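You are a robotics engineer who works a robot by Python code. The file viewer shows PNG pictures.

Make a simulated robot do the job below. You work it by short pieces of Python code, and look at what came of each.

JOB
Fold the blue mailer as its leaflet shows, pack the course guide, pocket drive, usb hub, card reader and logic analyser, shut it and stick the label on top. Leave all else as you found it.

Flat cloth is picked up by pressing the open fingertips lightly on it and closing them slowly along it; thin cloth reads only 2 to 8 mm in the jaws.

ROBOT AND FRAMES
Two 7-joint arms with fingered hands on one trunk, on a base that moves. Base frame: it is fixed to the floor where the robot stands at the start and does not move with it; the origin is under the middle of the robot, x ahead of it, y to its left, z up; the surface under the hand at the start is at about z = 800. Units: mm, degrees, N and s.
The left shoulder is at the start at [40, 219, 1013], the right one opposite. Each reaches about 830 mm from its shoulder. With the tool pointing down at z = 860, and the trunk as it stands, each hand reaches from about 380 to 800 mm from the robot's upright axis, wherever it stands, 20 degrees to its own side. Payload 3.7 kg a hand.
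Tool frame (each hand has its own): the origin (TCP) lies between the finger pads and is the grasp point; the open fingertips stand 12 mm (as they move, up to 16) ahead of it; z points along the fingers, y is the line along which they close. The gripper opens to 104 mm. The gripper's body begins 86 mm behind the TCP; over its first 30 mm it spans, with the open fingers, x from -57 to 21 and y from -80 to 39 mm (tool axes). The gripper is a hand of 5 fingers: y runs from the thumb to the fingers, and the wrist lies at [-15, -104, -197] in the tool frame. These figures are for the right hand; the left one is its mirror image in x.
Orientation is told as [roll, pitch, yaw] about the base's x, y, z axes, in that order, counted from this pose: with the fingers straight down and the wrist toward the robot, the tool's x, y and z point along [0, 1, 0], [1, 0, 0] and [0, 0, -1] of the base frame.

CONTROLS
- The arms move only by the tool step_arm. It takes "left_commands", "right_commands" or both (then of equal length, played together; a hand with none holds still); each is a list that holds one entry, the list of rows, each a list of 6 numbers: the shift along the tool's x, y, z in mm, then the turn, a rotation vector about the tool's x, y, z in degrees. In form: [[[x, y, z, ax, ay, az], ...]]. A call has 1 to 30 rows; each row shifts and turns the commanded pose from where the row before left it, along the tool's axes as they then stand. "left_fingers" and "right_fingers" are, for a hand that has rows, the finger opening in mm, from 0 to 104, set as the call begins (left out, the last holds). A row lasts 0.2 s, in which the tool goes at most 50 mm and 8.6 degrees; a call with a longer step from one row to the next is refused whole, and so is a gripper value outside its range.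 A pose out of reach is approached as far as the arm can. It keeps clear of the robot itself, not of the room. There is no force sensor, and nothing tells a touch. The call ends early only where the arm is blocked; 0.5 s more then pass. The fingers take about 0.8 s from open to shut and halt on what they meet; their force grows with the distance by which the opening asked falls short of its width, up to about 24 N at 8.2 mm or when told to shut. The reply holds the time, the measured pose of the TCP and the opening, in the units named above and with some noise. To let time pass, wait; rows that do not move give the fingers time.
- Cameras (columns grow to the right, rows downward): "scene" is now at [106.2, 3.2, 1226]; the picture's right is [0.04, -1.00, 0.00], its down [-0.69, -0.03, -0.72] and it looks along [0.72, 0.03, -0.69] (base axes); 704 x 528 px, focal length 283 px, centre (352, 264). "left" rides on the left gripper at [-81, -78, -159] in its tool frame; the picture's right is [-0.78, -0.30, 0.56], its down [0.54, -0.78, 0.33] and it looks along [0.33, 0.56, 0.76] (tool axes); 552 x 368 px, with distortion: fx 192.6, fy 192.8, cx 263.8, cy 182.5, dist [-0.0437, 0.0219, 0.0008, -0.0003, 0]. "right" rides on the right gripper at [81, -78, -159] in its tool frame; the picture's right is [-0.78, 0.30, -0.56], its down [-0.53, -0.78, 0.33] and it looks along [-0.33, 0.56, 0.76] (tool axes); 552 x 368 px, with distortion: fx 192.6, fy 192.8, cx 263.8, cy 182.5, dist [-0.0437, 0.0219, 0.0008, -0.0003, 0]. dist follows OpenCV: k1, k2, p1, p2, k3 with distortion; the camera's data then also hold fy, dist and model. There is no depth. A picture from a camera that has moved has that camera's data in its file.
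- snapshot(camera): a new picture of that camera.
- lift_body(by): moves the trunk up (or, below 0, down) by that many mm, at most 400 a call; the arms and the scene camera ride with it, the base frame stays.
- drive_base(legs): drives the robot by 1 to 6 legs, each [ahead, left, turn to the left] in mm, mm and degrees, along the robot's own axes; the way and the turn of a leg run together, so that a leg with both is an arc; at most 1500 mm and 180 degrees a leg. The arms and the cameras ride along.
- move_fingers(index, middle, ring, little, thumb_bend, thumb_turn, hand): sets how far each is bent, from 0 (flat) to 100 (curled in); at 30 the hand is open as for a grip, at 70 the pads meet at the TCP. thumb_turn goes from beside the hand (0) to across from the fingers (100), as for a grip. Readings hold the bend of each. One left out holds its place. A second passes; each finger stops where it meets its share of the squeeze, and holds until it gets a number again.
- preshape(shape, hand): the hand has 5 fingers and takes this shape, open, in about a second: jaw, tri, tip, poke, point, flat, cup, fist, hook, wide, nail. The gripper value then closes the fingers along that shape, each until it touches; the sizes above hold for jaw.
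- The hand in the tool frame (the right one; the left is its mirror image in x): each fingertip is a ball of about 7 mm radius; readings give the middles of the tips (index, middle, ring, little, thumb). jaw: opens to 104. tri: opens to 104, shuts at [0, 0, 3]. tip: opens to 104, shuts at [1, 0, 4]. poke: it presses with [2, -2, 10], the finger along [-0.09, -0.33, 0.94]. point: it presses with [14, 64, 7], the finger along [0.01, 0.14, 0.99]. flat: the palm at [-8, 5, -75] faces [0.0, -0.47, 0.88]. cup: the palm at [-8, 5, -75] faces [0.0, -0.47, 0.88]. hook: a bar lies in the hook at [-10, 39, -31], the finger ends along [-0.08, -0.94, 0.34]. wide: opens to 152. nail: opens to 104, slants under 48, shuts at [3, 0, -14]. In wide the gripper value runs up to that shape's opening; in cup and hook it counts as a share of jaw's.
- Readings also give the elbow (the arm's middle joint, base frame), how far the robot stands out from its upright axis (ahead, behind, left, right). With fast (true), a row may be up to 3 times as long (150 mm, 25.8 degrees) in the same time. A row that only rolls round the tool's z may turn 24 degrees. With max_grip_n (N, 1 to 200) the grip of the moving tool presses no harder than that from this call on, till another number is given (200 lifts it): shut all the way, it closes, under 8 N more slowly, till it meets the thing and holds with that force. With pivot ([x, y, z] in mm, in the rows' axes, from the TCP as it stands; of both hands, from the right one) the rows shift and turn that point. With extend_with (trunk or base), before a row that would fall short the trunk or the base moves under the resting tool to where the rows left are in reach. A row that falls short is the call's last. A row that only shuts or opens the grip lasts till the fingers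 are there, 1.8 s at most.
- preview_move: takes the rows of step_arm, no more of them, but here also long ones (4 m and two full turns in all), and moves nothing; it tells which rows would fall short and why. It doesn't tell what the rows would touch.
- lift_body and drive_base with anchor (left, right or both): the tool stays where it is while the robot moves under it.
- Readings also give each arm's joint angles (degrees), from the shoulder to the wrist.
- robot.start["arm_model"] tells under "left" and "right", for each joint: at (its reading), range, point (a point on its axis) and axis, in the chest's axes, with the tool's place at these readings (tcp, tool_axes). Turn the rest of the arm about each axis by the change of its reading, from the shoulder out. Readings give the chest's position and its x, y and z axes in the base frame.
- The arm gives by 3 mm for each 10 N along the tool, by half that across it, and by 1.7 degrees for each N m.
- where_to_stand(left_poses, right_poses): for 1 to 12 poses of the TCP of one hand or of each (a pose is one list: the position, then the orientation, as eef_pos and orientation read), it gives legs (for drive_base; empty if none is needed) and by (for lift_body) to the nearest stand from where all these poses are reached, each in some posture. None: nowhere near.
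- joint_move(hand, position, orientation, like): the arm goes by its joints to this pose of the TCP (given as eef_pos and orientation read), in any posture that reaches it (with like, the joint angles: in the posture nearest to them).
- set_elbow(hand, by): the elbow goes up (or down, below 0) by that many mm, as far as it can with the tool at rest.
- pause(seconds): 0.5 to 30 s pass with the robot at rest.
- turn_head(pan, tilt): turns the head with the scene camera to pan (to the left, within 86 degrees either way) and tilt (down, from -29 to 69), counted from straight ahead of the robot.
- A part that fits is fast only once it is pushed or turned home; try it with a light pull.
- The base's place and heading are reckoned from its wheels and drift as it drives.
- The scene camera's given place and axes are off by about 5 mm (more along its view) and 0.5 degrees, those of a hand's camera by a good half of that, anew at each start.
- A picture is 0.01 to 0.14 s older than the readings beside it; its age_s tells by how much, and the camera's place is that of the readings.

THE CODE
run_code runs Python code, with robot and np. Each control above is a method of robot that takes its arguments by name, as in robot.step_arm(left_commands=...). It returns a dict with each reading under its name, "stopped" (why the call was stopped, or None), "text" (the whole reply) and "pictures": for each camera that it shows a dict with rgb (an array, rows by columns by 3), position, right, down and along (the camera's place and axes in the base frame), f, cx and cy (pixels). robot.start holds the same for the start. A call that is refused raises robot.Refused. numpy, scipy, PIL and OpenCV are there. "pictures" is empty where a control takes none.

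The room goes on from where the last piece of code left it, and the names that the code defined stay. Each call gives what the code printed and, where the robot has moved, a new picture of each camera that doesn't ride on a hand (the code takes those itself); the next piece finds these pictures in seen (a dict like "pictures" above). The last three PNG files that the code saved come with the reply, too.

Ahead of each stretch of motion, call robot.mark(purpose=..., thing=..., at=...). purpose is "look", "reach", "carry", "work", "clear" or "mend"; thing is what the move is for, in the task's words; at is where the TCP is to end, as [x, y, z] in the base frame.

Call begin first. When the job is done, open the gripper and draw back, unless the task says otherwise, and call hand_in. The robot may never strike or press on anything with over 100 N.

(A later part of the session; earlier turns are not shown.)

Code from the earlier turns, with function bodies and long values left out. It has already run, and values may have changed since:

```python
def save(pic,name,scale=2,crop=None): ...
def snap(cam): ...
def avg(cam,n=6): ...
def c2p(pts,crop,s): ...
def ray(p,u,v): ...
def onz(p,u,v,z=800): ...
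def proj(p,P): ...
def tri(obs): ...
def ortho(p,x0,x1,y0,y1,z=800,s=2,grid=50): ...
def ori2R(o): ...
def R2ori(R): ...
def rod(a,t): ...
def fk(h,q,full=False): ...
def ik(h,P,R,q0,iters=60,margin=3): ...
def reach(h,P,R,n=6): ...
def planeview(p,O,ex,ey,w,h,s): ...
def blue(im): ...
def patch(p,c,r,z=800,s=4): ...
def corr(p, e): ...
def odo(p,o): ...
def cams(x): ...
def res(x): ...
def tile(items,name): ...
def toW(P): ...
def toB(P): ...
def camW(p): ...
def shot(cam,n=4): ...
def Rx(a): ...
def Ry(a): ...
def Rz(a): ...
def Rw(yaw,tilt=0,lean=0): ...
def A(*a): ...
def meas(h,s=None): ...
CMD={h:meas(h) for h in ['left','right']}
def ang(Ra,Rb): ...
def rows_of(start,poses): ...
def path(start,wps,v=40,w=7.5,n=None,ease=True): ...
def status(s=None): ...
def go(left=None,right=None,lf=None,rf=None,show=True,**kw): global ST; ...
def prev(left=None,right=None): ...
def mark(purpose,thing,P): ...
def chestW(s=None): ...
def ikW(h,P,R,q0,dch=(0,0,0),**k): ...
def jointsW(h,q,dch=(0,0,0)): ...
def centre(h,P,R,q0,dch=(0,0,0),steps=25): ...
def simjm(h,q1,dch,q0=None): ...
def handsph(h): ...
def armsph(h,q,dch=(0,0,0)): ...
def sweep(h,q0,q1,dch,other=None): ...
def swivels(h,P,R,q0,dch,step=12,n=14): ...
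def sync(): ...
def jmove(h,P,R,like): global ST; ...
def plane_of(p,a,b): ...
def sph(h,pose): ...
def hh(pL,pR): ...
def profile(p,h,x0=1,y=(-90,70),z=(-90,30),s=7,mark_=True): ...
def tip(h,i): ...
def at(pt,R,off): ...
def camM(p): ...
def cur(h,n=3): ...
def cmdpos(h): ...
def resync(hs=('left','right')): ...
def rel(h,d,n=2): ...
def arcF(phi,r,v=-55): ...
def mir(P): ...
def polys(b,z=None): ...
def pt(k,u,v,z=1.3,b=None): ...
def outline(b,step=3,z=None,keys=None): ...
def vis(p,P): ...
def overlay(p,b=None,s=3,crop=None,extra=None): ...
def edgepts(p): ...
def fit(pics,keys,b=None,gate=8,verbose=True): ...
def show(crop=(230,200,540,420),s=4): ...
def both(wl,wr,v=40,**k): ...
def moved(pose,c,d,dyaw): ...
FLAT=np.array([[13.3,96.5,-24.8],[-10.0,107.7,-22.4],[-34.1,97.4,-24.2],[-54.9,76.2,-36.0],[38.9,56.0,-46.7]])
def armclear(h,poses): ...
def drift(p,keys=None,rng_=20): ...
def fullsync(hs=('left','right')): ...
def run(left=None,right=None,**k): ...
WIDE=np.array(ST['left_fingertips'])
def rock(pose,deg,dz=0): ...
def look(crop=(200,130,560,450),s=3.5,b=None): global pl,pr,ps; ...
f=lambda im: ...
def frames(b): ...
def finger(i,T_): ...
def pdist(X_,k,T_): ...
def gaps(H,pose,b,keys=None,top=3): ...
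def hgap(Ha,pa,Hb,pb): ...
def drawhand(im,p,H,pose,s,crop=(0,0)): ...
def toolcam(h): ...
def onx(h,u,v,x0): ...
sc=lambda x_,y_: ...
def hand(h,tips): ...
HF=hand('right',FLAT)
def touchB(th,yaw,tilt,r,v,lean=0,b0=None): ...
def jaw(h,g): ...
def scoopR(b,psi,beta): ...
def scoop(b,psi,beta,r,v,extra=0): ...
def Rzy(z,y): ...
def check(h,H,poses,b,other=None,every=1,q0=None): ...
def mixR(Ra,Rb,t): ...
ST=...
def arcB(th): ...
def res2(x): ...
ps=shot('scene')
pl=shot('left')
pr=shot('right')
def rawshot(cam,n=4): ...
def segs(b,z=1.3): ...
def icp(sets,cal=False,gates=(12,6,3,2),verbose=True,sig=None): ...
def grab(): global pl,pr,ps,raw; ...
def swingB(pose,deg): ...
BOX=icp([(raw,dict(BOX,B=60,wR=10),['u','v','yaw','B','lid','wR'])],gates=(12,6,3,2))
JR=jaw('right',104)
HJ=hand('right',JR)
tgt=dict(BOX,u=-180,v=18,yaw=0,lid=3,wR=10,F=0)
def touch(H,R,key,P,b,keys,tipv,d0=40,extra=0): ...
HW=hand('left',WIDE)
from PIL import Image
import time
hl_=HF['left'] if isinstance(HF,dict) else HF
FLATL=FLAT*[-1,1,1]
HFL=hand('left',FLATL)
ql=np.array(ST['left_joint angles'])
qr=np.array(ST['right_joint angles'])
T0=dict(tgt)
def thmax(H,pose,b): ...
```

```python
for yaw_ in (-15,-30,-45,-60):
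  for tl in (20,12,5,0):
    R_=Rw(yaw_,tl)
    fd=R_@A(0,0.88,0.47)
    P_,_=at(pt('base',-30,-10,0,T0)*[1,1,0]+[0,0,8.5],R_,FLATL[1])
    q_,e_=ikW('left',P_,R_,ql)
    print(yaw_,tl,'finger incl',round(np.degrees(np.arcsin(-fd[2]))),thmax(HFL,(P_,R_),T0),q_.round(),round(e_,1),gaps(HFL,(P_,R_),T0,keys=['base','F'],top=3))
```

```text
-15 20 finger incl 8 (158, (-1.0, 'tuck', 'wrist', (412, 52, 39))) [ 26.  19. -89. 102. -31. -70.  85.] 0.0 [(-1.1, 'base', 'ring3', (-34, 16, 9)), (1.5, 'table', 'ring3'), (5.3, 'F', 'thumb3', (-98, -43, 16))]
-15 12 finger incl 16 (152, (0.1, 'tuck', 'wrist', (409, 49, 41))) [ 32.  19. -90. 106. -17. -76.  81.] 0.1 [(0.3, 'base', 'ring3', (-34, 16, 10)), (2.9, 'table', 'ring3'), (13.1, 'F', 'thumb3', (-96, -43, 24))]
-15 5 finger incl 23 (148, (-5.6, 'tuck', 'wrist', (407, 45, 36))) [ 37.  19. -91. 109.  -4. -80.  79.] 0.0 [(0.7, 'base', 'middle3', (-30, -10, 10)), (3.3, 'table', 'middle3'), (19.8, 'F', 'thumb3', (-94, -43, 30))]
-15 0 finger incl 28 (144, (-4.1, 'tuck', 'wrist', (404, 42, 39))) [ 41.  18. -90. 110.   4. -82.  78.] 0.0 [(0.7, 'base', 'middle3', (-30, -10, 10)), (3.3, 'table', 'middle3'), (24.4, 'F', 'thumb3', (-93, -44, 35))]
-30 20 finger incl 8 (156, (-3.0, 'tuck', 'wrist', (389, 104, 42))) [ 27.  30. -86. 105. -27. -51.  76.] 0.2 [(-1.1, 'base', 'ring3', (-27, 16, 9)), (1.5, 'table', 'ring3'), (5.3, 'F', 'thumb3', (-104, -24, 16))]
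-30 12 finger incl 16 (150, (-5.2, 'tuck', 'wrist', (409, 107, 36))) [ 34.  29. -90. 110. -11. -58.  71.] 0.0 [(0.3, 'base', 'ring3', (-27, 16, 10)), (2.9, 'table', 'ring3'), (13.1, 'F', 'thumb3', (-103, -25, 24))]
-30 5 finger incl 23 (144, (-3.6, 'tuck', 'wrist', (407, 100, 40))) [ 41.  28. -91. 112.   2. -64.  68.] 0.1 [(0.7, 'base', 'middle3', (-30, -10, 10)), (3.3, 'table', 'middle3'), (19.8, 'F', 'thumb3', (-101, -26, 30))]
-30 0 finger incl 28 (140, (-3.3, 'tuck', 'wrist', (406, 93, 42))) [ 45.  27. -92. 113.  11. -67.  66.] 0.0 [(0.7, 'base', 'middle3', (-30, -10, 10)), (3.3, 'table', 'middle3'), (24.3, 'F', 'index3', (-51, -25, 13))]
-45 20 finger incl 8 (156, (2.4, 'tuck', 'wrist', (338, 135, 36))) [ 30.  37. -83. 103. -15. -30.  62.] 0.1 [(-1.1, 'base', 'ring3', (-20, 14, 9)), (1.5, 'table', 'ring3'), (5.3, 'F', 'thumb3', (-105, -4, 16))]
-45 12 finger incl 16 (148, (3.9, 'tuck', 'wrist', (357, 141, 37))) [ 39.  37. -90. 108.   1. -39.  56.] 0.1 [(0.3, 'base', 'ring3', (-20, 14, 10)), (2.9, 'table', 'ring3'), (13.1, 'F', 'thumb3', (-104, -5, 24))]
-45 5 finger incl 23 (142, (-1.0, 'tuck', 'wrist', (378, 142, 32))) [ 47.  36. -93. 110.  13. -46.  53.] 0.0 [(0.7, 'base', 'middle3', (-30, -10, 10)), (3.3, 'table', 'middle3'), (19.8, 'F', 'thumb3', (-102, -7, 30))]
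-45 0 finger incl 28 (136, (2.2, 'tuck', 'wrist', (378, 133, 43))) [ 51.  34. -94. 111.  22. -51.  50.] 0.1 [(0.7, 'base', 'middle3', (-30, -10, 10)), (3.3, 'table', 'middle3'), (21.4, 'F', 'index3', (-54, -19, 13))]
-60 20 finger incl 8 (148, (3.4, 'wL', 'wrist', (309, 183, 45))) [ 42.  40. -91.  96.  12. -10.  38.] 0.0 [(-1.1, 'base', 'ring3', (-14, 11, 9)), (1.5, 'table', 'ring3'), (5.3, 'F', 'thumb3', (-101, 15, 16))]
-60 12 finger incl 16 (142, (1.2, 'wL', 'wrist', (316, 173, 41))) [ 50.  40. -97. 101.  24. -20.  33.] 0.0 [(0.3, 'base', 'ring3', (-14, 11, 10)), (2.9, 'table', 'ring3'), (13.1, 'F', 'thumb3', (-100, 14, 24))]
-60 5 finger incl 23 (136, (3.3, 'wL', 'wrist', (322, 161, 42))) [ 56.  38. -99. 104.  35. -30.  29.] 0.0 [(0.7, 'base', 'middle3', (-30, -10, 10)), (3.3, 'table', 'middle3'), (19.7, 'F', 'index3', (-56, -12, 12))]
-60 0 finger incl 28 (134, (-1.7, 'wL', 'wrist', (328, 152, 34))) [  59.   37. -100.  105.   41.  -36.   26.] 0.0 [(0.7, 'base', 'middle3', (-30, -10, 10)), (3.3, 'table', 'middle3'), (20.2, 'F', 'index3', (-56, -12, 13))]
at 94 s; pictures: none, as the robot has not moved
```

```python
def gp(H,pose,b,keys=None,top=3):
    g=gaps(H,pose,b,keys=keys,top=40)
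    return [x for x in g if x[1]!='table'][:top]
def place(H,R,key,uv,b,side,tipv,keys=None,pre=0.0,d0=45):
    "put tip over panel point uv on side (+1 inner face, -1 outer), slid along the normal till the hand touches"
    keys=keys or [key]
    lo,hi=None,None
    for d in np.arange(d0,-10,-0.5):
        pose=at(pt(key,uv[0],uv[1],1.3+side*d,b),R,tipv)
        if gp(H,pose,b,keys,1)[0][0]<=0.05: break
    return at(pt(key,uv[0],uv[1],1.3+side*(d-pre),b),R,tipv)
RH=Rw(-40,14)
LH=at(pt('base',-32,-15,0,T0)*[1,1,0]+[0,0,8.8],RH,FLATL[1])
print(thmax(HFL,LH,T0), gp(HFL,LH,T0,['base','F']))
def bth(th,b=None):
    b=b or T0
    return dict(b,B=th,lid=min(3,148-th),wR=8 if th<100 else 3)
spec=[(55,12,6,160,-135),(70,3,0,150,-125),(85,-8,-10,132,-112),(100,-14,-24,112,-102),(115,-16,-40,98,-100),(130,-14,-56,86,-98),(145,-10,-70,76,-95),(160,-5,-83,68,-92),(174,0,-92,64,-90)]
SW=[]
for th,psi,beta,r_,v_ in spec:
    b_=bth(th)
    R_=scoopR(dict(b_,lid=0),psi,beta)
    key='lid' if r_>78 else 'B'
    pose=place(HJ,R_,key,(82+r_,v_),b_,-1,JR[1],keys=['B','lid'] if th>=100 else ['B','lid','wR'])
    SW.append((th,pose))
    print(th,pose[0].round(),gaps(HJ,pose,b_,top=4),hgap(HJ,pose,HFL,LH))
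```

```text
(150, (-0.9, 'tuck', 'wrist', (389, 136, 35))) [(0.3, 'base', 'ring3', (-24, 10, 10)), (11.5, 'F', 'thumb3', (-106, -16, 22))]
55 [ -38. -117.  167.] [(-0.2, 'wR', 'little2', (201, -174, -7)), (17.9, 'lid', 'middle3', (242, -135, -15)), (36.9, 'eBR', 'little1', (199, -184, 9)), (46.5, 'B', 'little3', (207, -151, -6))] (236, 'little3', 'middle3')
70 [ -85. -112.  167.] [(-0.1, 'wR', 'index1', (247, -188, -9)), (12.2, 'lid', 'middle3', (232, -125, -16)), (34.2, 'eBR', 'little1', (197, -182, 1)), (39.2, 'B', 'little3', (200, -146, -10))] (205, 'thumb3', 'middle2')
85 [-132. -107.  148.] [(-0.4, 'wR', 'index1', (243, -186, -10)), (5.0, 'lid', 'middle3', (214, -112, -12)), (24.4, 'eBR', 'little3', (186, -139, -11)), (25.0, 'B', 'little3', (186, -139, -11))] (169, 'thumb3', 'index2')
100 [-165. -108.  119.] [(-0.3, 'wR', 'palm', (234, -186, -13)), (0.0, 'lid', 'middle3', (194, -102, -7)), (10.2, 'B', 'little3', (169, -131, -13)), (10.3, 'eBR', 'little3', (169, -131, -13))] (147, 'thumb3', 'index2')
115 [-181. -118.   93.] [(-0.0, 'lid', 'middle3', (180, -100, -7)), (3.3, 'B', 'ring3', (165, -107, -9)), (4.5, 'wR', 'ring3', (164, -106, -9)), (11.9, 'eBR', 'ring3', (165, -107, -9))] (128, 'middle3', 'middle3')
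130 [-185. -127.   69.] [(-0.0, 'lid', 'middle3', (168, -98, -7)), (3.2, 'B', 'middle3', (168, -98, -7)), (9.6, 'wR', 'middle3', (168, -98, -6)), (14.0, 'eBR', 'ring3', (152, -103, -11))] (108, 'middle3', 'middle3')
145 [-182. -131.   48.] [(0.0, 'B', 'middle3', (158, -95, -7)), (0.2, 'lid', 'middle3', (158, -95, -7)), (12.7, 'wR', 'middle3', (158, -95, -6)), (18.7, 'eBR', 'ring3', (141, -98, -11))] (88, 'index3', 'middle3')
160 [-175. -132.   33.] [(-0.2, 'lid', 'index3', (169, -91, -7)), (0.5, 'B', 'middle3', (150, -92, -8)), (16.3, 'wR', 'index3', (169, -90, -6)), (18.1, 'iR', 'thumb3', (-3, -209, 29))] (75, 'index3', 'middle3')
174 [-171. -131.   23.] [(-0.4, 'lid', 'index3', (167, -90, -7)), (1.0, 'B', 'middle3', (146, -90, -8)), (7.6, 'base', 'middle3', (19, -90, 17)), (10.2, 'table', 'middle3')] (69, 'index3', 'middle3')
at 94 s; pictures: none, as the robot has not moved
```

```python
def sub(H,names):
    idx=[i for i,n in enumerate(H[1]) if any(n.startswith(x) for x in names)]
    return (H[0][idx],[H[1][i] for i in idx])
HJt=sub(HJ,['thumb','thenar','bracket','cam','wrist'])
q_=qr.copy()
for (t0,p0_),(t1,p1_) in zip(SW[:-1],SW[1:]):
    for s_ in (0,0.33,0.67):
        pose=(p0_[0]*(1-s_)+p1_[0]*s_,mixR(p0_[1],p1_[1],s_)); th=t0+(t1-t0)*s_
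        q_,e_=ikW('right',*pose,q_)
        print(round(th),gaps(HJt,pose,bth(th),top=2),gp(HJ,pose,bth(th),['B','lid'],1),q_.round(),round(e_,1))
```

```text
55 [(58.9, 'wR', 'thenar', (247, -229, 62)), (93.5, 'lid', 'thumb3', (261, -127, 103))] [(17.9, 'lid', 'middle3', (242, -135, -15))] [ 42.  43. -51.  69. 134. -31.  41.] 0.1
60 [(55.0, 'wR', 'thenar', (247, -228, 58)), (92.3, 'lid', 'thumb3', (256, -127, 102))] [(16.6, 'lid', 'middle3', (238, -132, -16))] [ 39.  43. -47.  70. 135. -34.  32.] 0.0
65 [(51.5, 'wR', 'thenar', (248, -227, 54)), (92.0, 'lid', 'thumb3', (252, -127, 102))] [(14.6, 'lid', 'middle3', (234, -129, -17))] [ 36.  42. -43.  71. 136. -37.  24.] 0.0
70 [(48.2, 'wR', 'thenar', (249, -226, 51)), (92.6, 'lid', 'thumb3', (249, -128, 102))] [(12.2, 'lid', 'middle3', (232, -125, -16))] [ 33.  42. -40.  72. 137. -40.  17.] 0.0
75 [(43.2, 'wR', 'thenar', (249, -224, 46)), (92.3, 'lid', 'thumb3', (243, -129, 102))] [(10.5, 'lid', 'middle3', (225, -121, -16))] [ 32.  42. -38.  71. 137. -44.  10.] 0.0
80 [(38.5, 'wR', 'thenar', (249, -222, 41)), (92.8, 'lid', 'thumb2', (243, -170, 90))] [(7.9, 'lid', 'middle3', (219, -117, -15))] [ 31.  42. -37.  71. 136. -48.   3.] 0.0
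85 [(34.1, 'wR', 'thenar', (250, -220, 37)), (91.1, 'lid', 'thenar', (247, -196, 68))] [(5.0, 'lid', 'middle3', (214, -112, -12))] [ 30.  42. -36.  71. 135. -51.  -3.] 0.0
90 [(27.6, 'wR', 'thenar', (247, -218, 29)), (87.8, 'lid', 'thenar', (243, -198, 61))] [(5.0, 'lid', 'middle3', (206, -109, -12))] [ 31.  41. -36.  68. 135. -57.  -9.] 0.0
95 [(21.9, 'wR', 'thenar', (244, -217, 21)), (85.1, 'lid', 'thenar', (240, -199, 54))] [(3.2, 'lid', 'middle3', (199, -105, -10))] [ 32.  40. -36.  65. 134. -61. -15.] 0.0
100 [(20.3, 'wR', 'thenar', (242, -213, 24)), (82.8, 'lid', 'thenar', (239, -204, 42))] [(0.0, 'lid', 'middle3', (194, -102, -7))] [ 33.  39. -37.  63. 133. -66. -20.] 0.0
105 [(15.1, 'wR', 'thenar', (239, -214, 11)), (78.1, 'eBR', 'thenar', (237, -210, 27))] [(1.3, 'lid', 'middle3', (189, -101, -8))] [ 35.  38. -38.  59. 131. -71. -25.] 0.0
110 [(12.6, 'wR', 'thenar', (234, -212, 7)), (73.5, 'eBR', 'thenar', (232, -208, 23))] [(1.2, 'lid', 'middle3', (184, -101, -8))] [ 38.  37. -39.  55. 129. -76. -31.] 0.0
115 [(11.7, 'wR', 'thenar', (230, -210, 5)), (69.6, 'eBR', 'thenar', (229, -210, 13))] [(-0.0, 'lid', 'middle3', (180, -100, -7))] [ 40.  36. -40.  52. 127. -80. -36.] 0.0
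120 [(12.2, 'wR', 'thenar', (224, -209, 0)), (64.4, 'eBR', 'thenar', (224, -209, 9))] [(1.1, 'lid', 'middle3', (175, -99, -8))] [ 43.  34. -42.  48. 125. -84. -41.] 0.0
125 [(15.5, 'wR', 'thenar', (218, -209, -3)), (55.8, 'oR', 'thumb3', (-43, -186, 66))] [(1.1, 'lid', 'middle3', (171, -98, -8))] [ 45.  32. -44.  44. 122. -87. -47.] 0.0
130 [(20.0, 'wR', 'thenar', (212, -210, -5)), (47.3, 'oR', 'thumb3', (-39, -192, 58))] [(-0.0, 'lid', 'middle3', (168, -98, -7))] [ 48.  31. -45.  41. 119. -90. -52.] 0.0
135 [(22.8, 'wR', 'thumb2', (205, -209, 2)), (40.2, 'oR', 'thumb3', (-34, -196, 51))] [(0.9, 'lid', 'middle3', (164, -97, -8))] [ 49.  30. -47.  39. 117. -90. -57.] 0.0
140 [(26.4, 'wR', 'thumb2', (198, -209, 1)), (33.3, 'oR', 'thumb3', (-28, -200, 44))] [(0.8, 'B', 'middle3', (161, -96, -8))] [ 51.  29. -49.  39. 114. -91. -61.] 0.0
145 [(27.1, 'oR', 'thumb3', (-23, -204, 37)), (27.1, 'sR', 'thumb3', (-23, -204, 37))] [(0.0, 'B', 'middle3', (158, -95, -7))] [ 52.  29. -50.  39. 111. -91. -65.] 0.0
150 [(23.7, 'sR', 'thumb3', (-16, -206, 34)), (23.8, 'oR', 'thumb3', (-16, -206, 34))] [(0.9, 'B', 'middle3', (155, -94, -8))] [ 52.  29. -51.  43. 109. -89. -67.] 0.0
155 [(20.7, 'iR', 'thumb3', (-9, -208, 31)), (20.7, 'sR', 'thumb3', (-9, -208, 31))] [(0.7, 'lid', 'index3', (170, -91, -8))] [ 52.  30. -53.  47. 106. -87. -69.] 0.0
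160 [(18.1, 'iR', 'thumb3', (-3, -209, 29)), (18.1, 'sR', 'thumb3', (-3, -209, 29))] [(-0.2, 'lid', 'index3', (169, -91, -7))] [ 52.  31. -54.  51. 103. -85. -71.] 0.0
165 [(16.6, 'iR', 'thumb3', (1, -209, 27)), (16.6, 'sR', 'thumb3', (1, -209, 27))] [(-0.0, 'lid', 'index3', (168, -90, -7))] [ 52.  32. -55.  56. 100. -82. -71.] 0.0
169 [(15.3, 'iR', 'thumb3', (5, -209, 26)), (15.3, 'sR', 'thumb3', (5, -209, 26))] [(-0.1, 'lid', 'index3', (168, -90, -7))] [ 51.  34. -56.  61.  97. -79. -71.] 0.0
at 94 s; pictures: none, as the robot has not moved
```

```python
WL=np.array(ST['left_fingertips'])
RL=Rw(-42,-5)
b45=dict(T0,B=45,lid=0,wR=3)
R45=scoopR(b45,14,8)
P45=place(HJ,R45,'lid',(82+165,-137),b45,-1,JR[1],keys=['B','lid','wR'])
print(P45[0],gaps(HJ,P45,b45,top=3))
ring=WIDE[2]
p_a=at(A(-157,16,17),RL,ring)
b50=dict(T0,B=51,lid=0)
# end: ring tip touches the wall of the blank at its target
for u_ in np.arange(-120,-80,0.5):
    p_b=at(A(u_,18,15.5),RL,ring)
    if gp(HW,p_b,b50,['B','lid'],1)[0][0]<=0: break
print(u_,gp(HW,p_b,b50,None,4))
p_m=at(A(-135,17,16),RL,ring)
L_=path(CMD['left'],[p_a,p_m,(p_b[0],p_b[1],14)],v=18)
R_=path(CMD['right'],[P45],n=len(L_)-2)
print(len(L_),len(R_), armclear('right',R_))
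mark('work','blue mailer: push the blank onto the table',p_b[0])
run(L_,R_,rf=104)
grab(); 
BOX.update(u=-180,B=50)
BOX=fit([ps,pl,pr],['u','v','yaw','B'],BOX) or BOX
print(BOX)
```

```text
[   0.8  -117.54  150.4 ] [(-0.1, 'wR', 'index1', (252, -189, -8)), (23.3, 'lid', 'middle3', (247, -137, -21)), (38.9, 'eBR', 'little1', (201, -188, 6))]
-95.5 [(-0.2, 'B', 'ring3', (96, 0, 10)), (4.3, 'base', 'middle3', (72, -13, 14)), (27.8, 'F', 'thumb3', (-59, 91, 30)), (34.7, 'lid', 'little2', (125, 20, 29))]
6 4 (array([124., 131., 136., 138.]), array([ 51.,  38., -59.,  58., 130., -34.,  54.]))
Traceback (most recent call last):
  File "code82", line 20, in <module>
    run(L_,R_,rf=104)
    ~~~^^^^^^^^^^^^^^
  File "code54", line 14, in run
    return go(left,right,**k)
  File "code14", line 53, in go
    ST=robot.step_arm(**a)
Refused: row 2 steps farther than a row can; nothing moved
at 94 s; pictures: scene
```

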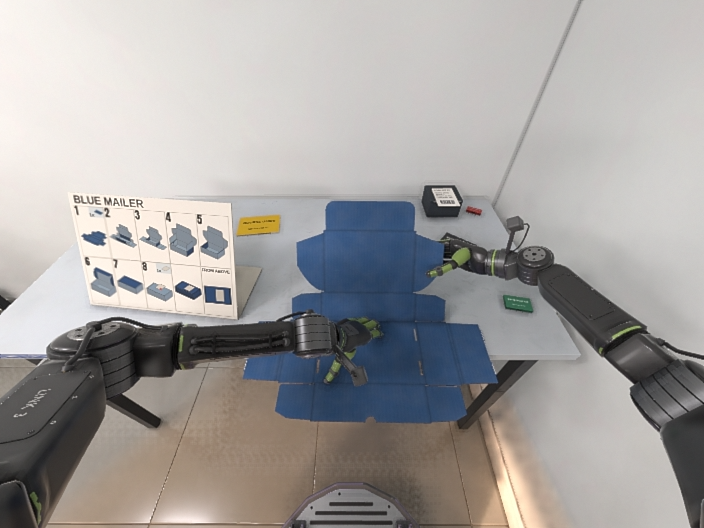

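```python
print(CMD['left'][0],CMD['right'][0])
CMD['left']=(A(-240.74,55.71,-7.56),CMD['left'][1]) if np.linalg.norm(CMD['left'][0]-A(-240.74,55.71,-7.56))<0.1 else CMD['left']
Rc_=CMD['right'][1]
R45=mixR(Rc_,SW[1][1][1],0.5)
P45=place(HJ,R45,'lid',(82+170,-132),b45,-1,JR[1],keys=['B','lid','wR'])
print(P45[0],gaps(HJ,P45,b45,top=3),ang(Rc_,R45))
R_=path(CMD['right'],[P45],n=len(L_)-1)
for p_ in R_: print(p_[0].round())
for p_ in L_: print(p_[0].round(1), (p_[0]+p_[1]@ring).round(1))
```

```text
[-240.74   55.71   -7.56] [ -66.58 -116.93  153.84]
[  -9.54 -117.94  125.52] [(-0.1, 'wR', 'index1', (267, -192, -6)), (19.3, 'lid', 'index3', (267, -131, -21)), (52.6, 'tuck', 'index3', (267, -131, -21))] 11.776132094486949
[ -59. -117.  150.]
[ -45. -117.  143.]
[ -31. -118.  136.]
[ -17. -118.  129.]
[ -10. -118.  126.]
[-239.8   52.8    3.8] [-159.6   15.1   13.1]
[-229.2   52.2    7.3] [-148.1   16.4   16.6]
[-210.4   53.     6.6] [-129.4   17.2   15.9]
[-195.6   53.5    6.4] [-114.6   17.6   15.7]
[-182.4   53.8    6.2] [-101.3   17.9   15.5]
[-176.6   53.9    6.2] [-95.5  18.   15.5]
at 94 s; pictures: none, as the robot has not moved
```

```python
mark('work','blue mailer: push the blank onto the table',p_b[0])
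run(L_,R_,rf=104)
grab(); 
BOX.update(u=-180,B=50,wR=3)
r_=fit([ps,pl,pr],['u','v','yaw','B'],BOX)
print(r_)
Image.fromarray(overlay(ps,BOX,3,(190,150,560,450))).save('a.png'); save(pr,'b.png',2)
```

```text
left P [-176.9   52.6    7.1] err [-0.4 -1.2  0.9] rot err [-0.3 -0.2 -0.3] gap 151.7 wide elbow [-354.  381.  290.] q [62.4, 22.0, -92.0, 87.2, 46.1, -48.8, 35.0]
    tips(tool) [[-6.8, 83.3, -13.8], [10.8, 82.3, -12.7], [27.8, 84.1, -17.4], [44.9, 77.4, -36.8], [-0.2, -84.1, -15.0]]
    index [-119.3   -9.1   14. ] middle [-108.3    4.7   13. ] thumb [-238.1  108.2   28.9]
right P [  -9.  -117.2  123.9] err [ 0.5  0.7 -1.6] rot err [-0.3 -0.4  0.4] gap 96.1 jaw elbow [-378. -275.  265.] q [53.6, 24.8, -43.8, 27.4, 131.9, -59.4, -2.4]
    tips(tool) [[6.3, 58.4, 3.5], [-10.5, 58.9, 3.9], [-28.0, 60.1, -0.4], [-42.7, 57.4, -18.9], [0.2, -58.7, 2.0]]
    index [  48.6 -111.   113.3] middle [  44.5 -113.    97.2] thumb [ -65.5 -117.   140. ]
t 96.7 stopped None chest [-657.4   62.1  427.4]
{'u': -177.0, 'v': 25.9, 'yaw': -5.9, 'B': 41.5} n [532, 340, 251] median px [0.28, 0.7, 0.61]
{'u': -177.01352697209038, 'v': 25.931111288540265, 'yaw': -5.887863588520322, 'F': 0, 'B': 41.53984021329195, 'lid': 0.4238096577356088, 'tuck': 0.27342972376233055, 'eFL': 0.0, 'eBL': 0.0, 'oL': 0.0, 'sL': 0.0, 'iL': 0.0, 'wL': 0.0, 'eFR': 0.0, 'eBR': 0.0, 'oR': 0.0, 'sR': 0.0, 'iR': 0.0, 'wR': 3, 'pitch': 0.0, 'dz': 0.0}
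at 102 s; pictures: scene, a.png, b.png
```

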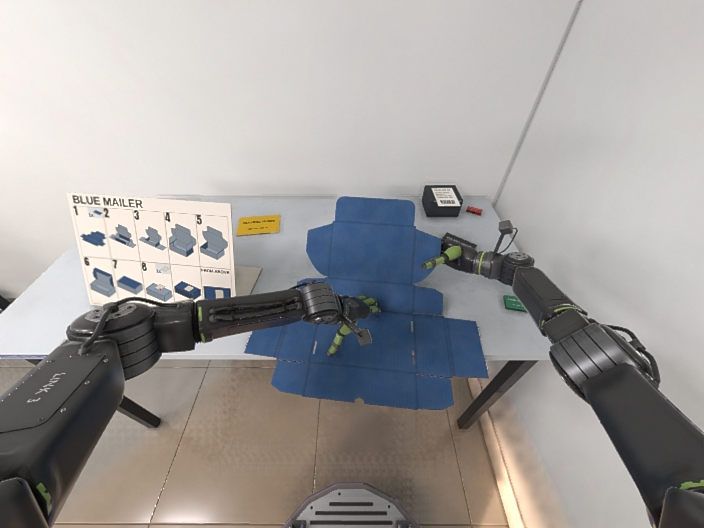

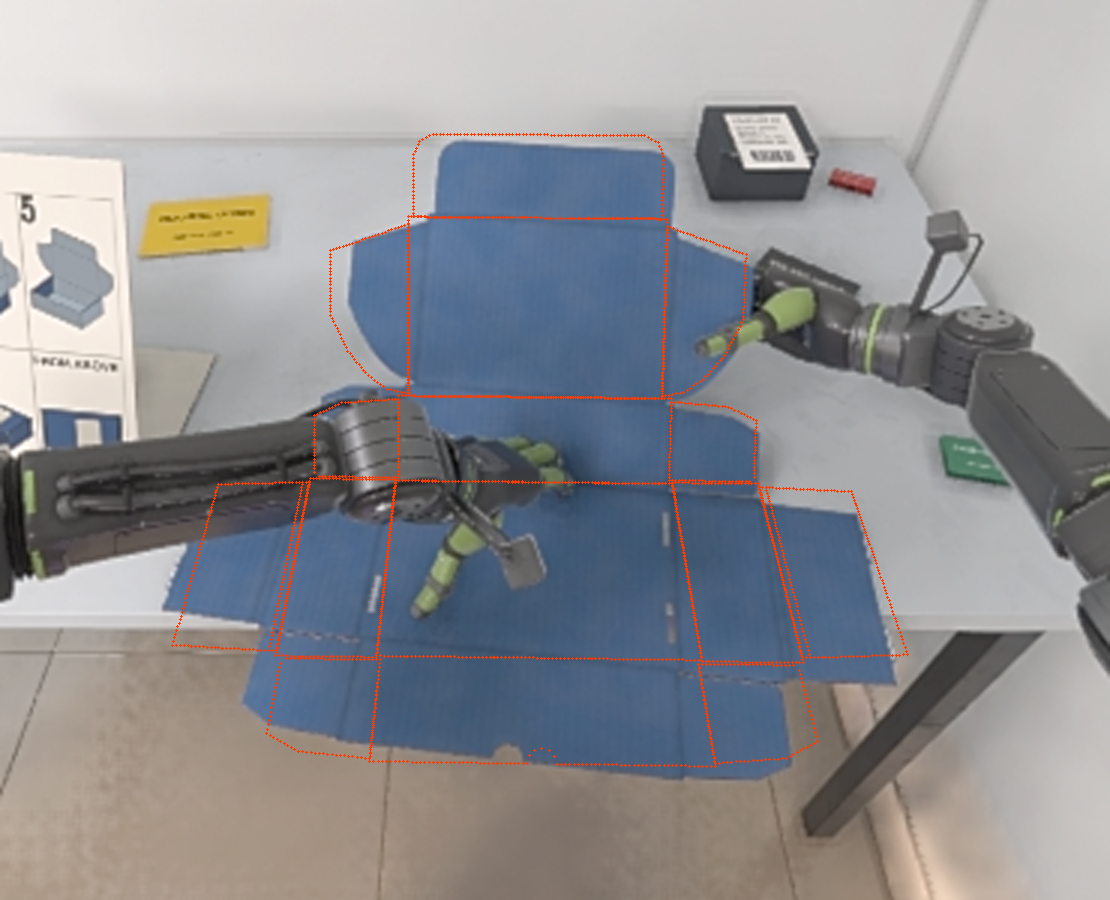

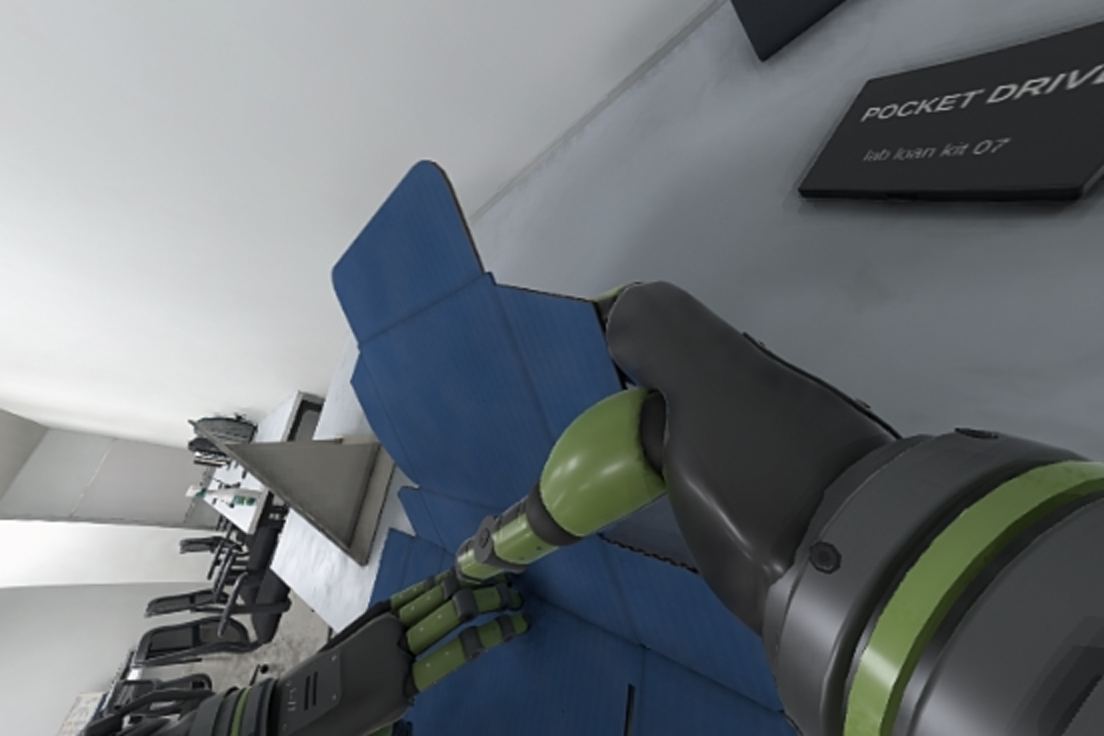

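```python
BOX.update(r_)
r_=fit([ps,pl,pr],['u','v','yaw','B','lid','tuck','wR','wL'],BOX); BOX.update(r_)
print(gaps(HJ,meas('right'),BOX,top=4)); print(gaps(HW,meas('left'),BOX,top=4))
Image.fromarray(overlay(ps,BOX,3,(190,150,560,450))).save('a.png'); Image.fromarray(overlay(pr,BOX,2)).save('b.png'); Image.fromarray(overlay(pl,BOX,2)).save('c.png')
```

```text
{'u': -177.9, 'v': 26.6, 'yaw': -6.2, 'B': 41.7, 'lid': 0.1, 'tuck': 0.6, 'wR': -5.2, 'wL': 0.3} n [532, 583, 370] median px [0.44, 0.52, 0.5]
[(-10.7, 'wR', 'index1', (280, -176, 1)), (12.5, 'lid', 'index3', (276, -113, -20)), (39.4, 'tuck', 'index2', (280, -129, -20)), (64.6, 'table', 'little3')]
[(4.3, 'B', 'ring3', (94, -1, 14)), (5.7, 'base', 'middle3', (71, -15, 15)), (8.3, 'table', 'middle3'), (22.6, 'F', 'thumb3', (-69, 75, 30))]
at 102 s; pictures: a.png, b.png, c.png
```

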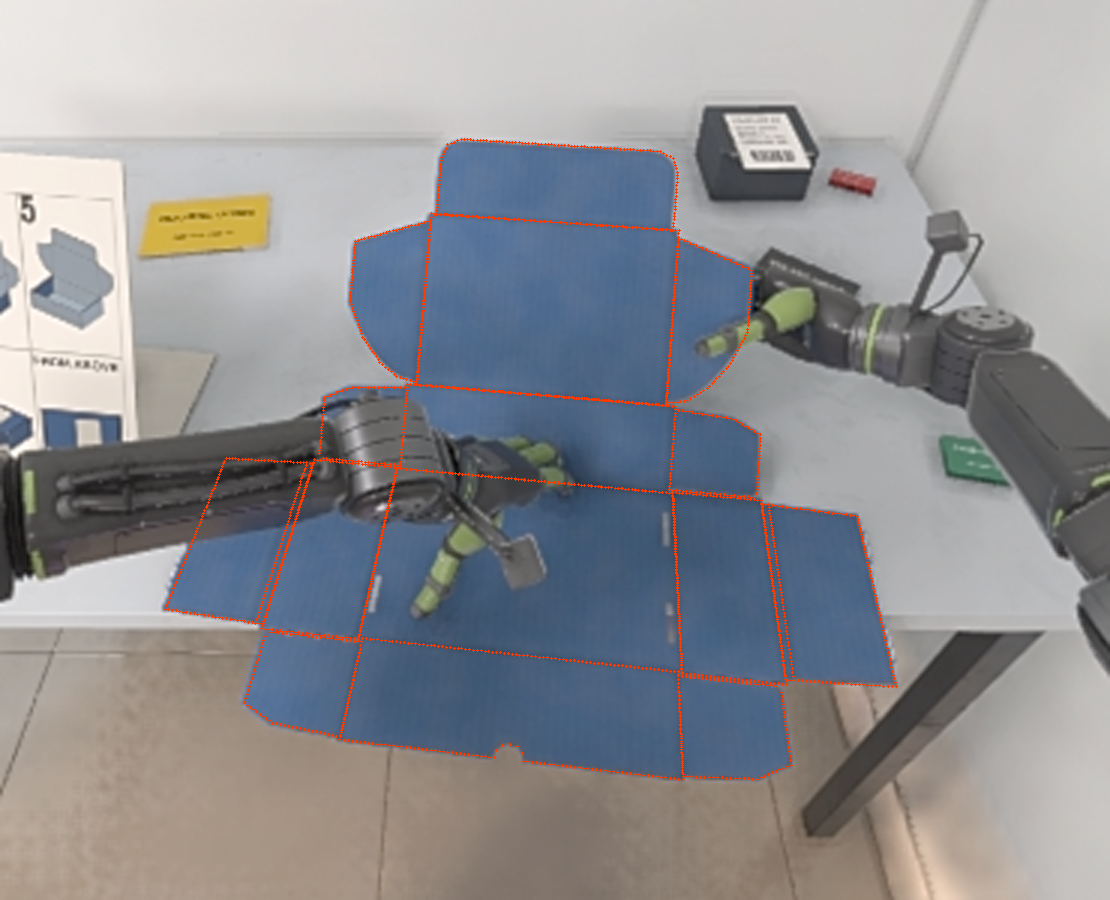

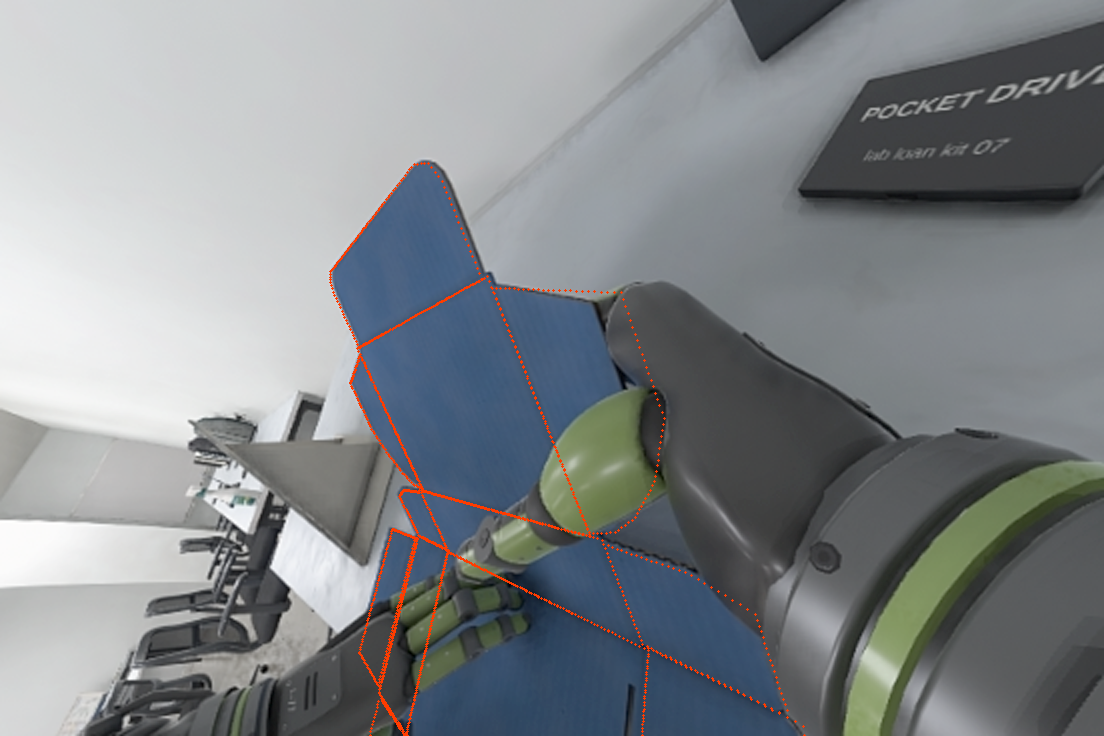

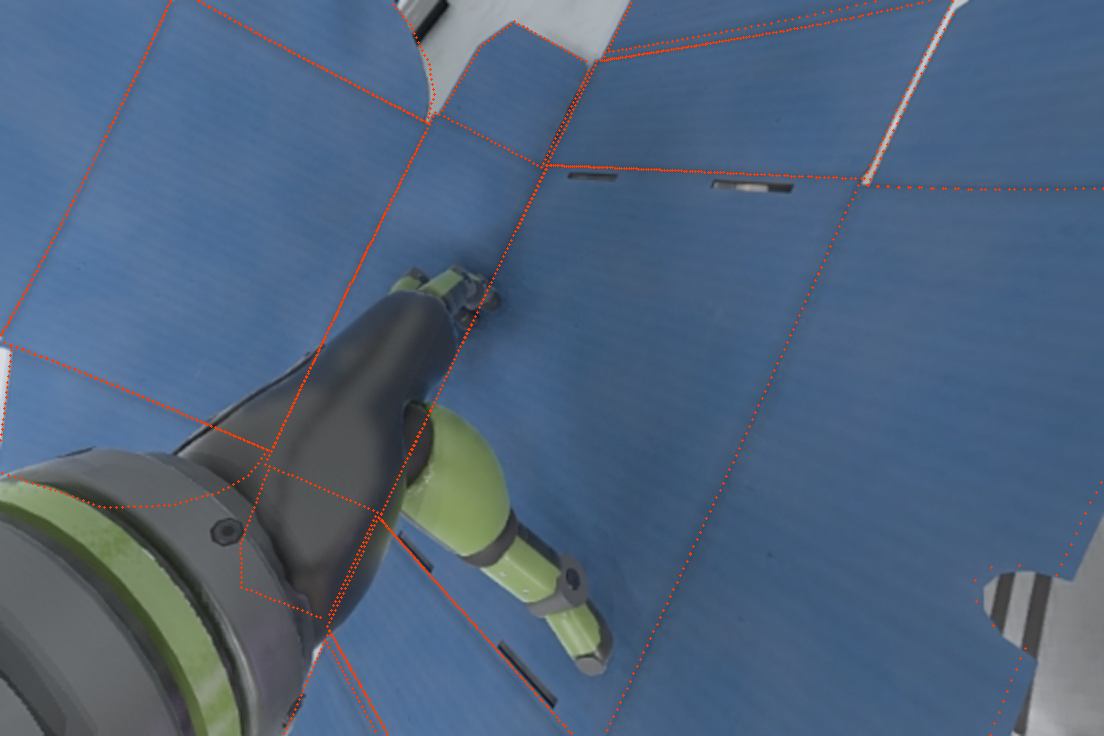

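```python
for w_ in (0,5,10,15,20):
    b_=dict(BOX,wR=w_)
    print(w_,(np.array(proj(pr,pt('wR',289,-183,1.3,b_)))*2).round(), gaps(HJ,meas('right'),b_,top=2))
save(pr,'b.png',6,(230,110,380,260))
```

```text
0 [[613. 296.]] [(-9.0, 'wR', 'index1', (279, -181, -1)), (12.5, 'lid', 'index3', (276, -113, -20))]
5 [[604. 300.]] [(-4.7, 'wR', 'index1', (278, -188, -4)), (12.5, 'lid', 'index3', (276, -113, -20))]
10 [[593. 304.]] [(0.6, 'wR', 'index1', (278, -187, -10)), (12.5, 'lid', 'index3', (276, -113, -20))]
15 [[582. 309.]] [(4.7, 'wR', 'palm', (276, -198, -12)), (12.5, 'lid', 'index3', (276, -113, -20))]
20 [[569. 315.]] [(9.2, 'wR', 'palm', (276, -197, -19)), (12.5, 'lid', 'index3', (276, -113, -20))]
at 102 s; pictures: b.png
```

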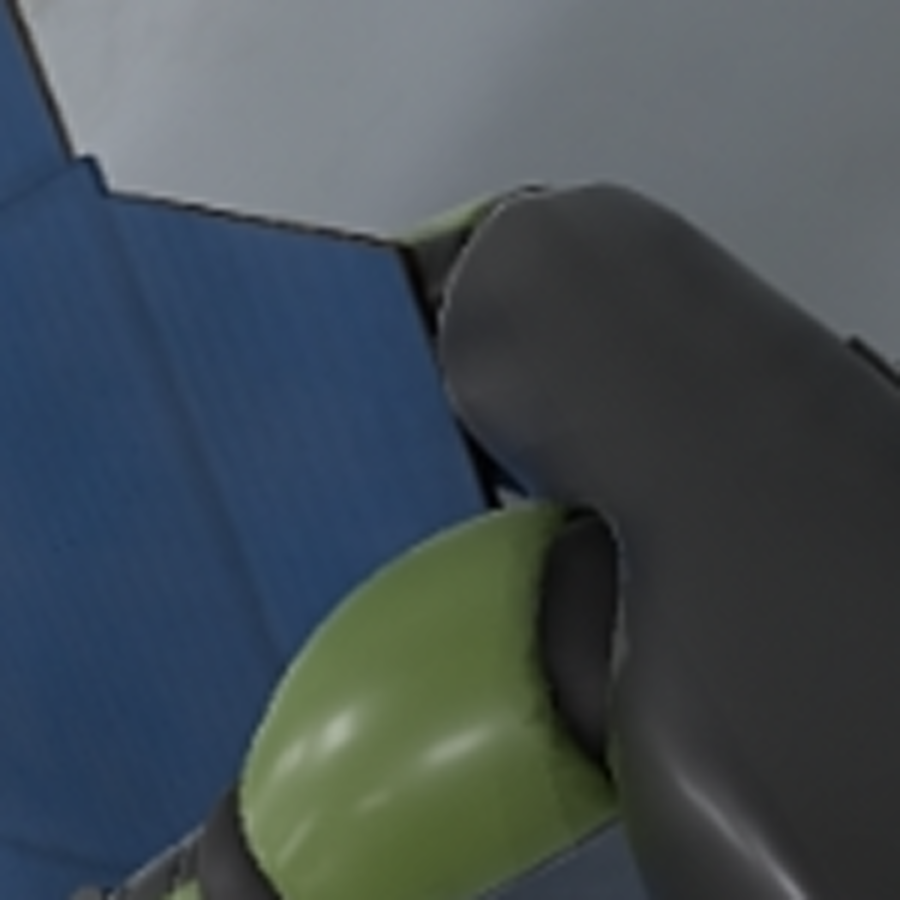

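```python
BOX['wR']=9
def ispic(x): return isinstance(x,dict) and 'rgb' in x
for k_,v_ in list(globals().items()):
    if ispic(v_): print(k_, v_['rgb'].shape, np.round(v_['position']) if 'position' in v_ else '', [kk for kk in v_.keys()][:14] if k_=='ps' else '')
    elif isinstance(v_,(list,tuple)) and len(v_) and all(ispic(x) for x in v_): print('list',k_,len(v_))
    elif isinstance(v_,dict) and len(v_) and all(ispic(x) for x in v_.values()): print('dict',k_,list(v_.keys()))
    elif isinstance(v_,dict) and 'B' in v_ and 'wR' in v_ and isinstance(v_['B'],(int,float,np.floating)): print('box',k_,{kk:round(float(vv),1) for kk,vv in v_.items() if abs(vv)>0.6})
```

```text
dict seen ['scene']
p (368, 552, 3) [-227. -243.  283.] 
p1 (528, 704, 3) [  69.   69. 1224.] 
p0 (528, 704, 3) [ 106.    3. 1226.] 
pl0 (368, 552, 3) [ 364.  136. 1081.] 
pr0 (368, 552, 3) [ 374. -114. 1095.] 
p2 (528, 704, 3) [ -77.   60. 1224.] 
pl2 (368, 552, 3) [ 207.  162. 1081.] 
pr2 (368, 552, 3) [ 246.  -86. 1095.] 
p3 (528, 704, 3) [ -32.   -4. 1224.] 
dict views ['p0', 'p1', 'p2', 'p3', 'pl0', 'pl2', 'pr0', 'pr2']
dict CS ['p0', 'p1', 'p2', 'p3', 'pl0', 'pl2', 'pr0', 'pr2']
dict W ['p0', 'p1', 'p2', 'p3', 'pl0', 'pl2', 'pr0', 'pr2']
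box b_ {'u': -177.9, 'v': 26.6, 'yaw': -6.2, 'B': 41.7, 'tuck': 0.6, 'wR': 20.0}
p4 (528, 704, 3) [-379.    2.  638.] 
pr4 (368, 552, 3) [-181. -146.  353.] 
pl4 (368, 552, 3) [-129.  143.  495.] 
p5 (528, 704, 3) [-379.   61.  637.] 
ps (528, 704, 3) [-547.   59.  637.] ['position', 'right', 'down', 'along', 'f', 'cx', 'cy', 'age_s', 'rgb', 'cam', 'E']
pl (368, 552, 3) [-276.   38.  171.] 
pr (368, 552, 3) [ -52. -262.  240.] 
a1 (368, 552, 3) [-200.   43.  151.] 
box BOX {'u': -177.9, 'v': 26.6, 'yaw': -6.2, 'B': 41.7, 'tuck': 0.6, 'wR': 9.0}
a0 (368, 552, 3) [-209.   42.  151.] 
a3 (368, 552, 3) [-194.   43.  167.] 
box b {'u': -198.5, 'v': 14.2, 'B': 110.0}
dict TC ['left', 'right']
box flat {'u': -213.0, 'v': 17.0}
pr_drive (368, 552, 3) [  -3. -351.  179.] 
list raw 3
box b0 {'u': -214.0, 'v': 18.0, 'B': 80.0, 'wR': 8.0}
box tgt {'u': -180.0, 'v': 18.0, 'B': 55.5, 'lid': 3.0, 'wR': 10.0}
box bb {'u': -180.0, 'v': 18.0, 'B': 173.0, 'lid': 3.0, 'wR': 10.0}
box T0 {'u': -180.0, 'v': 18.0, 'B': 55.5, 'lid': 3.0, 'wR': 10.0}
box r_ {'u': -177.9, 'v': 26.6, 'yaw': -6.2, 'B': 41.7, 'tuck': 0.6, 'wR': -5.2}
box b45 {'u': -180.0, 'v': 18.0, 'B': 45.0, 'wR': 3.0}
box b50 {'u': -180.0, 'v': 18.0, 'B': 51.0, 'wR': 10.0}
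at 102 s; pictures: none, as the robot has not moved
```

```python
T0=dict(BOX)
RH=Rw(-44,14)
LH=at(pt('base',-30,-15,0,T0)*[1,1,0]+[0,0,8.8],RH,FLATL[1])
print(LH[0],thmax(HFL,LH,T0), gaps(HFL,LH,T0,top=3))
Lm=(A(LH[0][0]+22,LH[0][1]-8,22),Rw(-44,0))
print(gaps(HW,Lm,BOX,top=2),gaps(hand('left',jaw('left',0)),Lm,BOX,top=2),gaps(HFL,Lm,BOX,top=2))
L_=path(CMD['left'],[Lm],v=35)
print(len(L_),armclear('left',L_))
mark('reach','blue mailer: hold the base',LH[0])
run(L_,None,show=False)
ST=robot.preshape(shape='flat',hand='left')
FL_=np.array(ST['left_fingertips']); print(FL_)
LH=at(pt('base',-30,-15,0,T0)*[1,1,0]+[0,0,8.8-1],RH,FLATL[1])
L_=path(CMD['left'],[(LH[0]+[3,0,12],LH[1]),(LH[0],LH[1],10)],v=30)
run(L_,None)
```

```text
[-287.59   76.55  -38.99] (150, (-3.1, 'tuck', 'wrist', (392, 130, 36))) [(0.3, 'base', 'ring3', (-23, 10, 10)), (2.9, 'table', 'ring3'), (11.5, 'F', 'thumb3', (-104, -19, 22))]
[(27.4, 'base', 'middle3', (-20, -11, 37)), (28.0, 'F', 'thumb3', (-159, 84, 38))] [(10.2, 'F', 'index3', (-90, 23, 20)), (10.2, 'base', 'middle3', (-79, 37, 20))] [(36.6, 'base', 'middle3', (0, -26, 46)), (39.2, 'table', 'middle3')]
4 (array([236., 251., 267., 275.]), array([ 56.,  33., -92., 111.,  29., -54.,  48.]))
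[[-11.5  95.5 -23.7]
 [ 10.7 104.8 -17.8]
 [ 31.5  96.6 -22.9]
 [ 54.2  76.4 -36.4]
 [-52.2  51.6 -48.5]]
left P [-290.2   76.3  -39.9] err [-2.6 -0.2  0.1] rot err [-0.2  0.1  0. ] gap 96.2 flat elbow [-466.  461.  216.] q [35.6, 37.9, -87.2, 108.5, -4.4, -37.7, 58.1]
    tips(tool) [[-10.8, 95.9, -23.9], [11.1, 107.4, -21.1], [32.1, 98.7, -23.6], [54.7, 75.3, -37.5], [-41.1, 57.8, -47.4]]
    index [-234.9    8.1    6.7] middle [-211.2   15.6    6.7] thumb [-286.6   16.    20.3]
right P [  -9.4 -116.4  125.1] err [ 0.1  1.5 -0.4] rot err [-0.3 -0.5  0.4] gap 96.2 jaw elbow [-377. -278.  266.] q [53.7, 24.7, -43.8, 27.3, 131.9, -59.4, -2.4]
    tips(tool) [[5.8, 58.5, 2.2], [-10.5, 58.9, 3.9], [-28.0, 60.1, -0.4], [-42.7, 57.4, -18.9], [0.3, -59.2, 2.0]]
    index [  48.2 -111.6  114.3] middle [  44.1 -112.3   98.4] thumb [ -66.4 -116.3  141.3]
t 106.8 stopped None chest [-657.6   61.7  426.9]
at 107 s; pictures: scene
```

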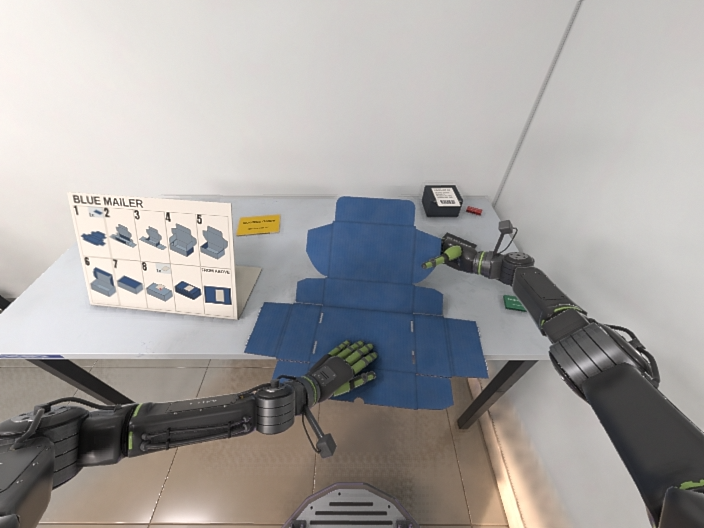

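```python
RH=Rw(-44,13)
tipL=A(-203,15,0.5)
LH=at(tipL,RH,FLATL[1])
go([at(A(-204,15,7),RH,FLATL[1]),LH],None)
def tips(h):
    P,R=meas(h); return (P+np.array(ST[h+'_fingertips'])@R.T).round(1)
print(tips('left'))
```

```text
left P [-284.2   75.1  -39.4] err [-2.4 -2.1  6.2] rot err [-0.9 -1.1 -0.2] gap 96.2 flat elbow [-460.  457.  219.] q [36.9, 37.5, -88.2, 107.0, -4.4, -36.5, 58.9]
    tips(tool) [[-12.7, 97.3, -25.1], [8.2, 106.8, -20.9], [32.5, 99.1, -24.7], [54.7, 75.3, -37.5], [-40.0, 57.0, -46.0]]
    index [-230.1    4.6    9.1] middle [-208.2   12.4    7.4] thumb [-280.8   15.8   19.3]
right P [  -9.8 -116.1  126. ] err [-0.2  1.8  0.5] rot err [-0.3 -0.5  0.4] gap 96.2 jaw elbow [-377. -276.  266.] q [53.8, 24.6, -43.8, 27.0, 131.9, -59.5, -2.5]
    tips(tool) [[5.8, 58.5, 2.2], [-10.5, 58.9, 3.9], [-28.0, 60.1, -0.4], [-42.7, 57.4, -18.9], [0.3, -59.2, 2.0]]
    index [  47.9 -111.3  115.2] middle [  43.8 -111.9   99.3] thumb [ -66.7 -115.9  142.2]
t 109.9 stopped None chest [-658.9   62.3  426.2]
[[-230.1    4.6    9.1]
 [-208.2   12.4    7.4]
 [-197.2   35.7    9.2]
 [-200.6   69.9   15.7]
 [-280.8   15.8   19.3]]
at 110 s; pictures: scene
```

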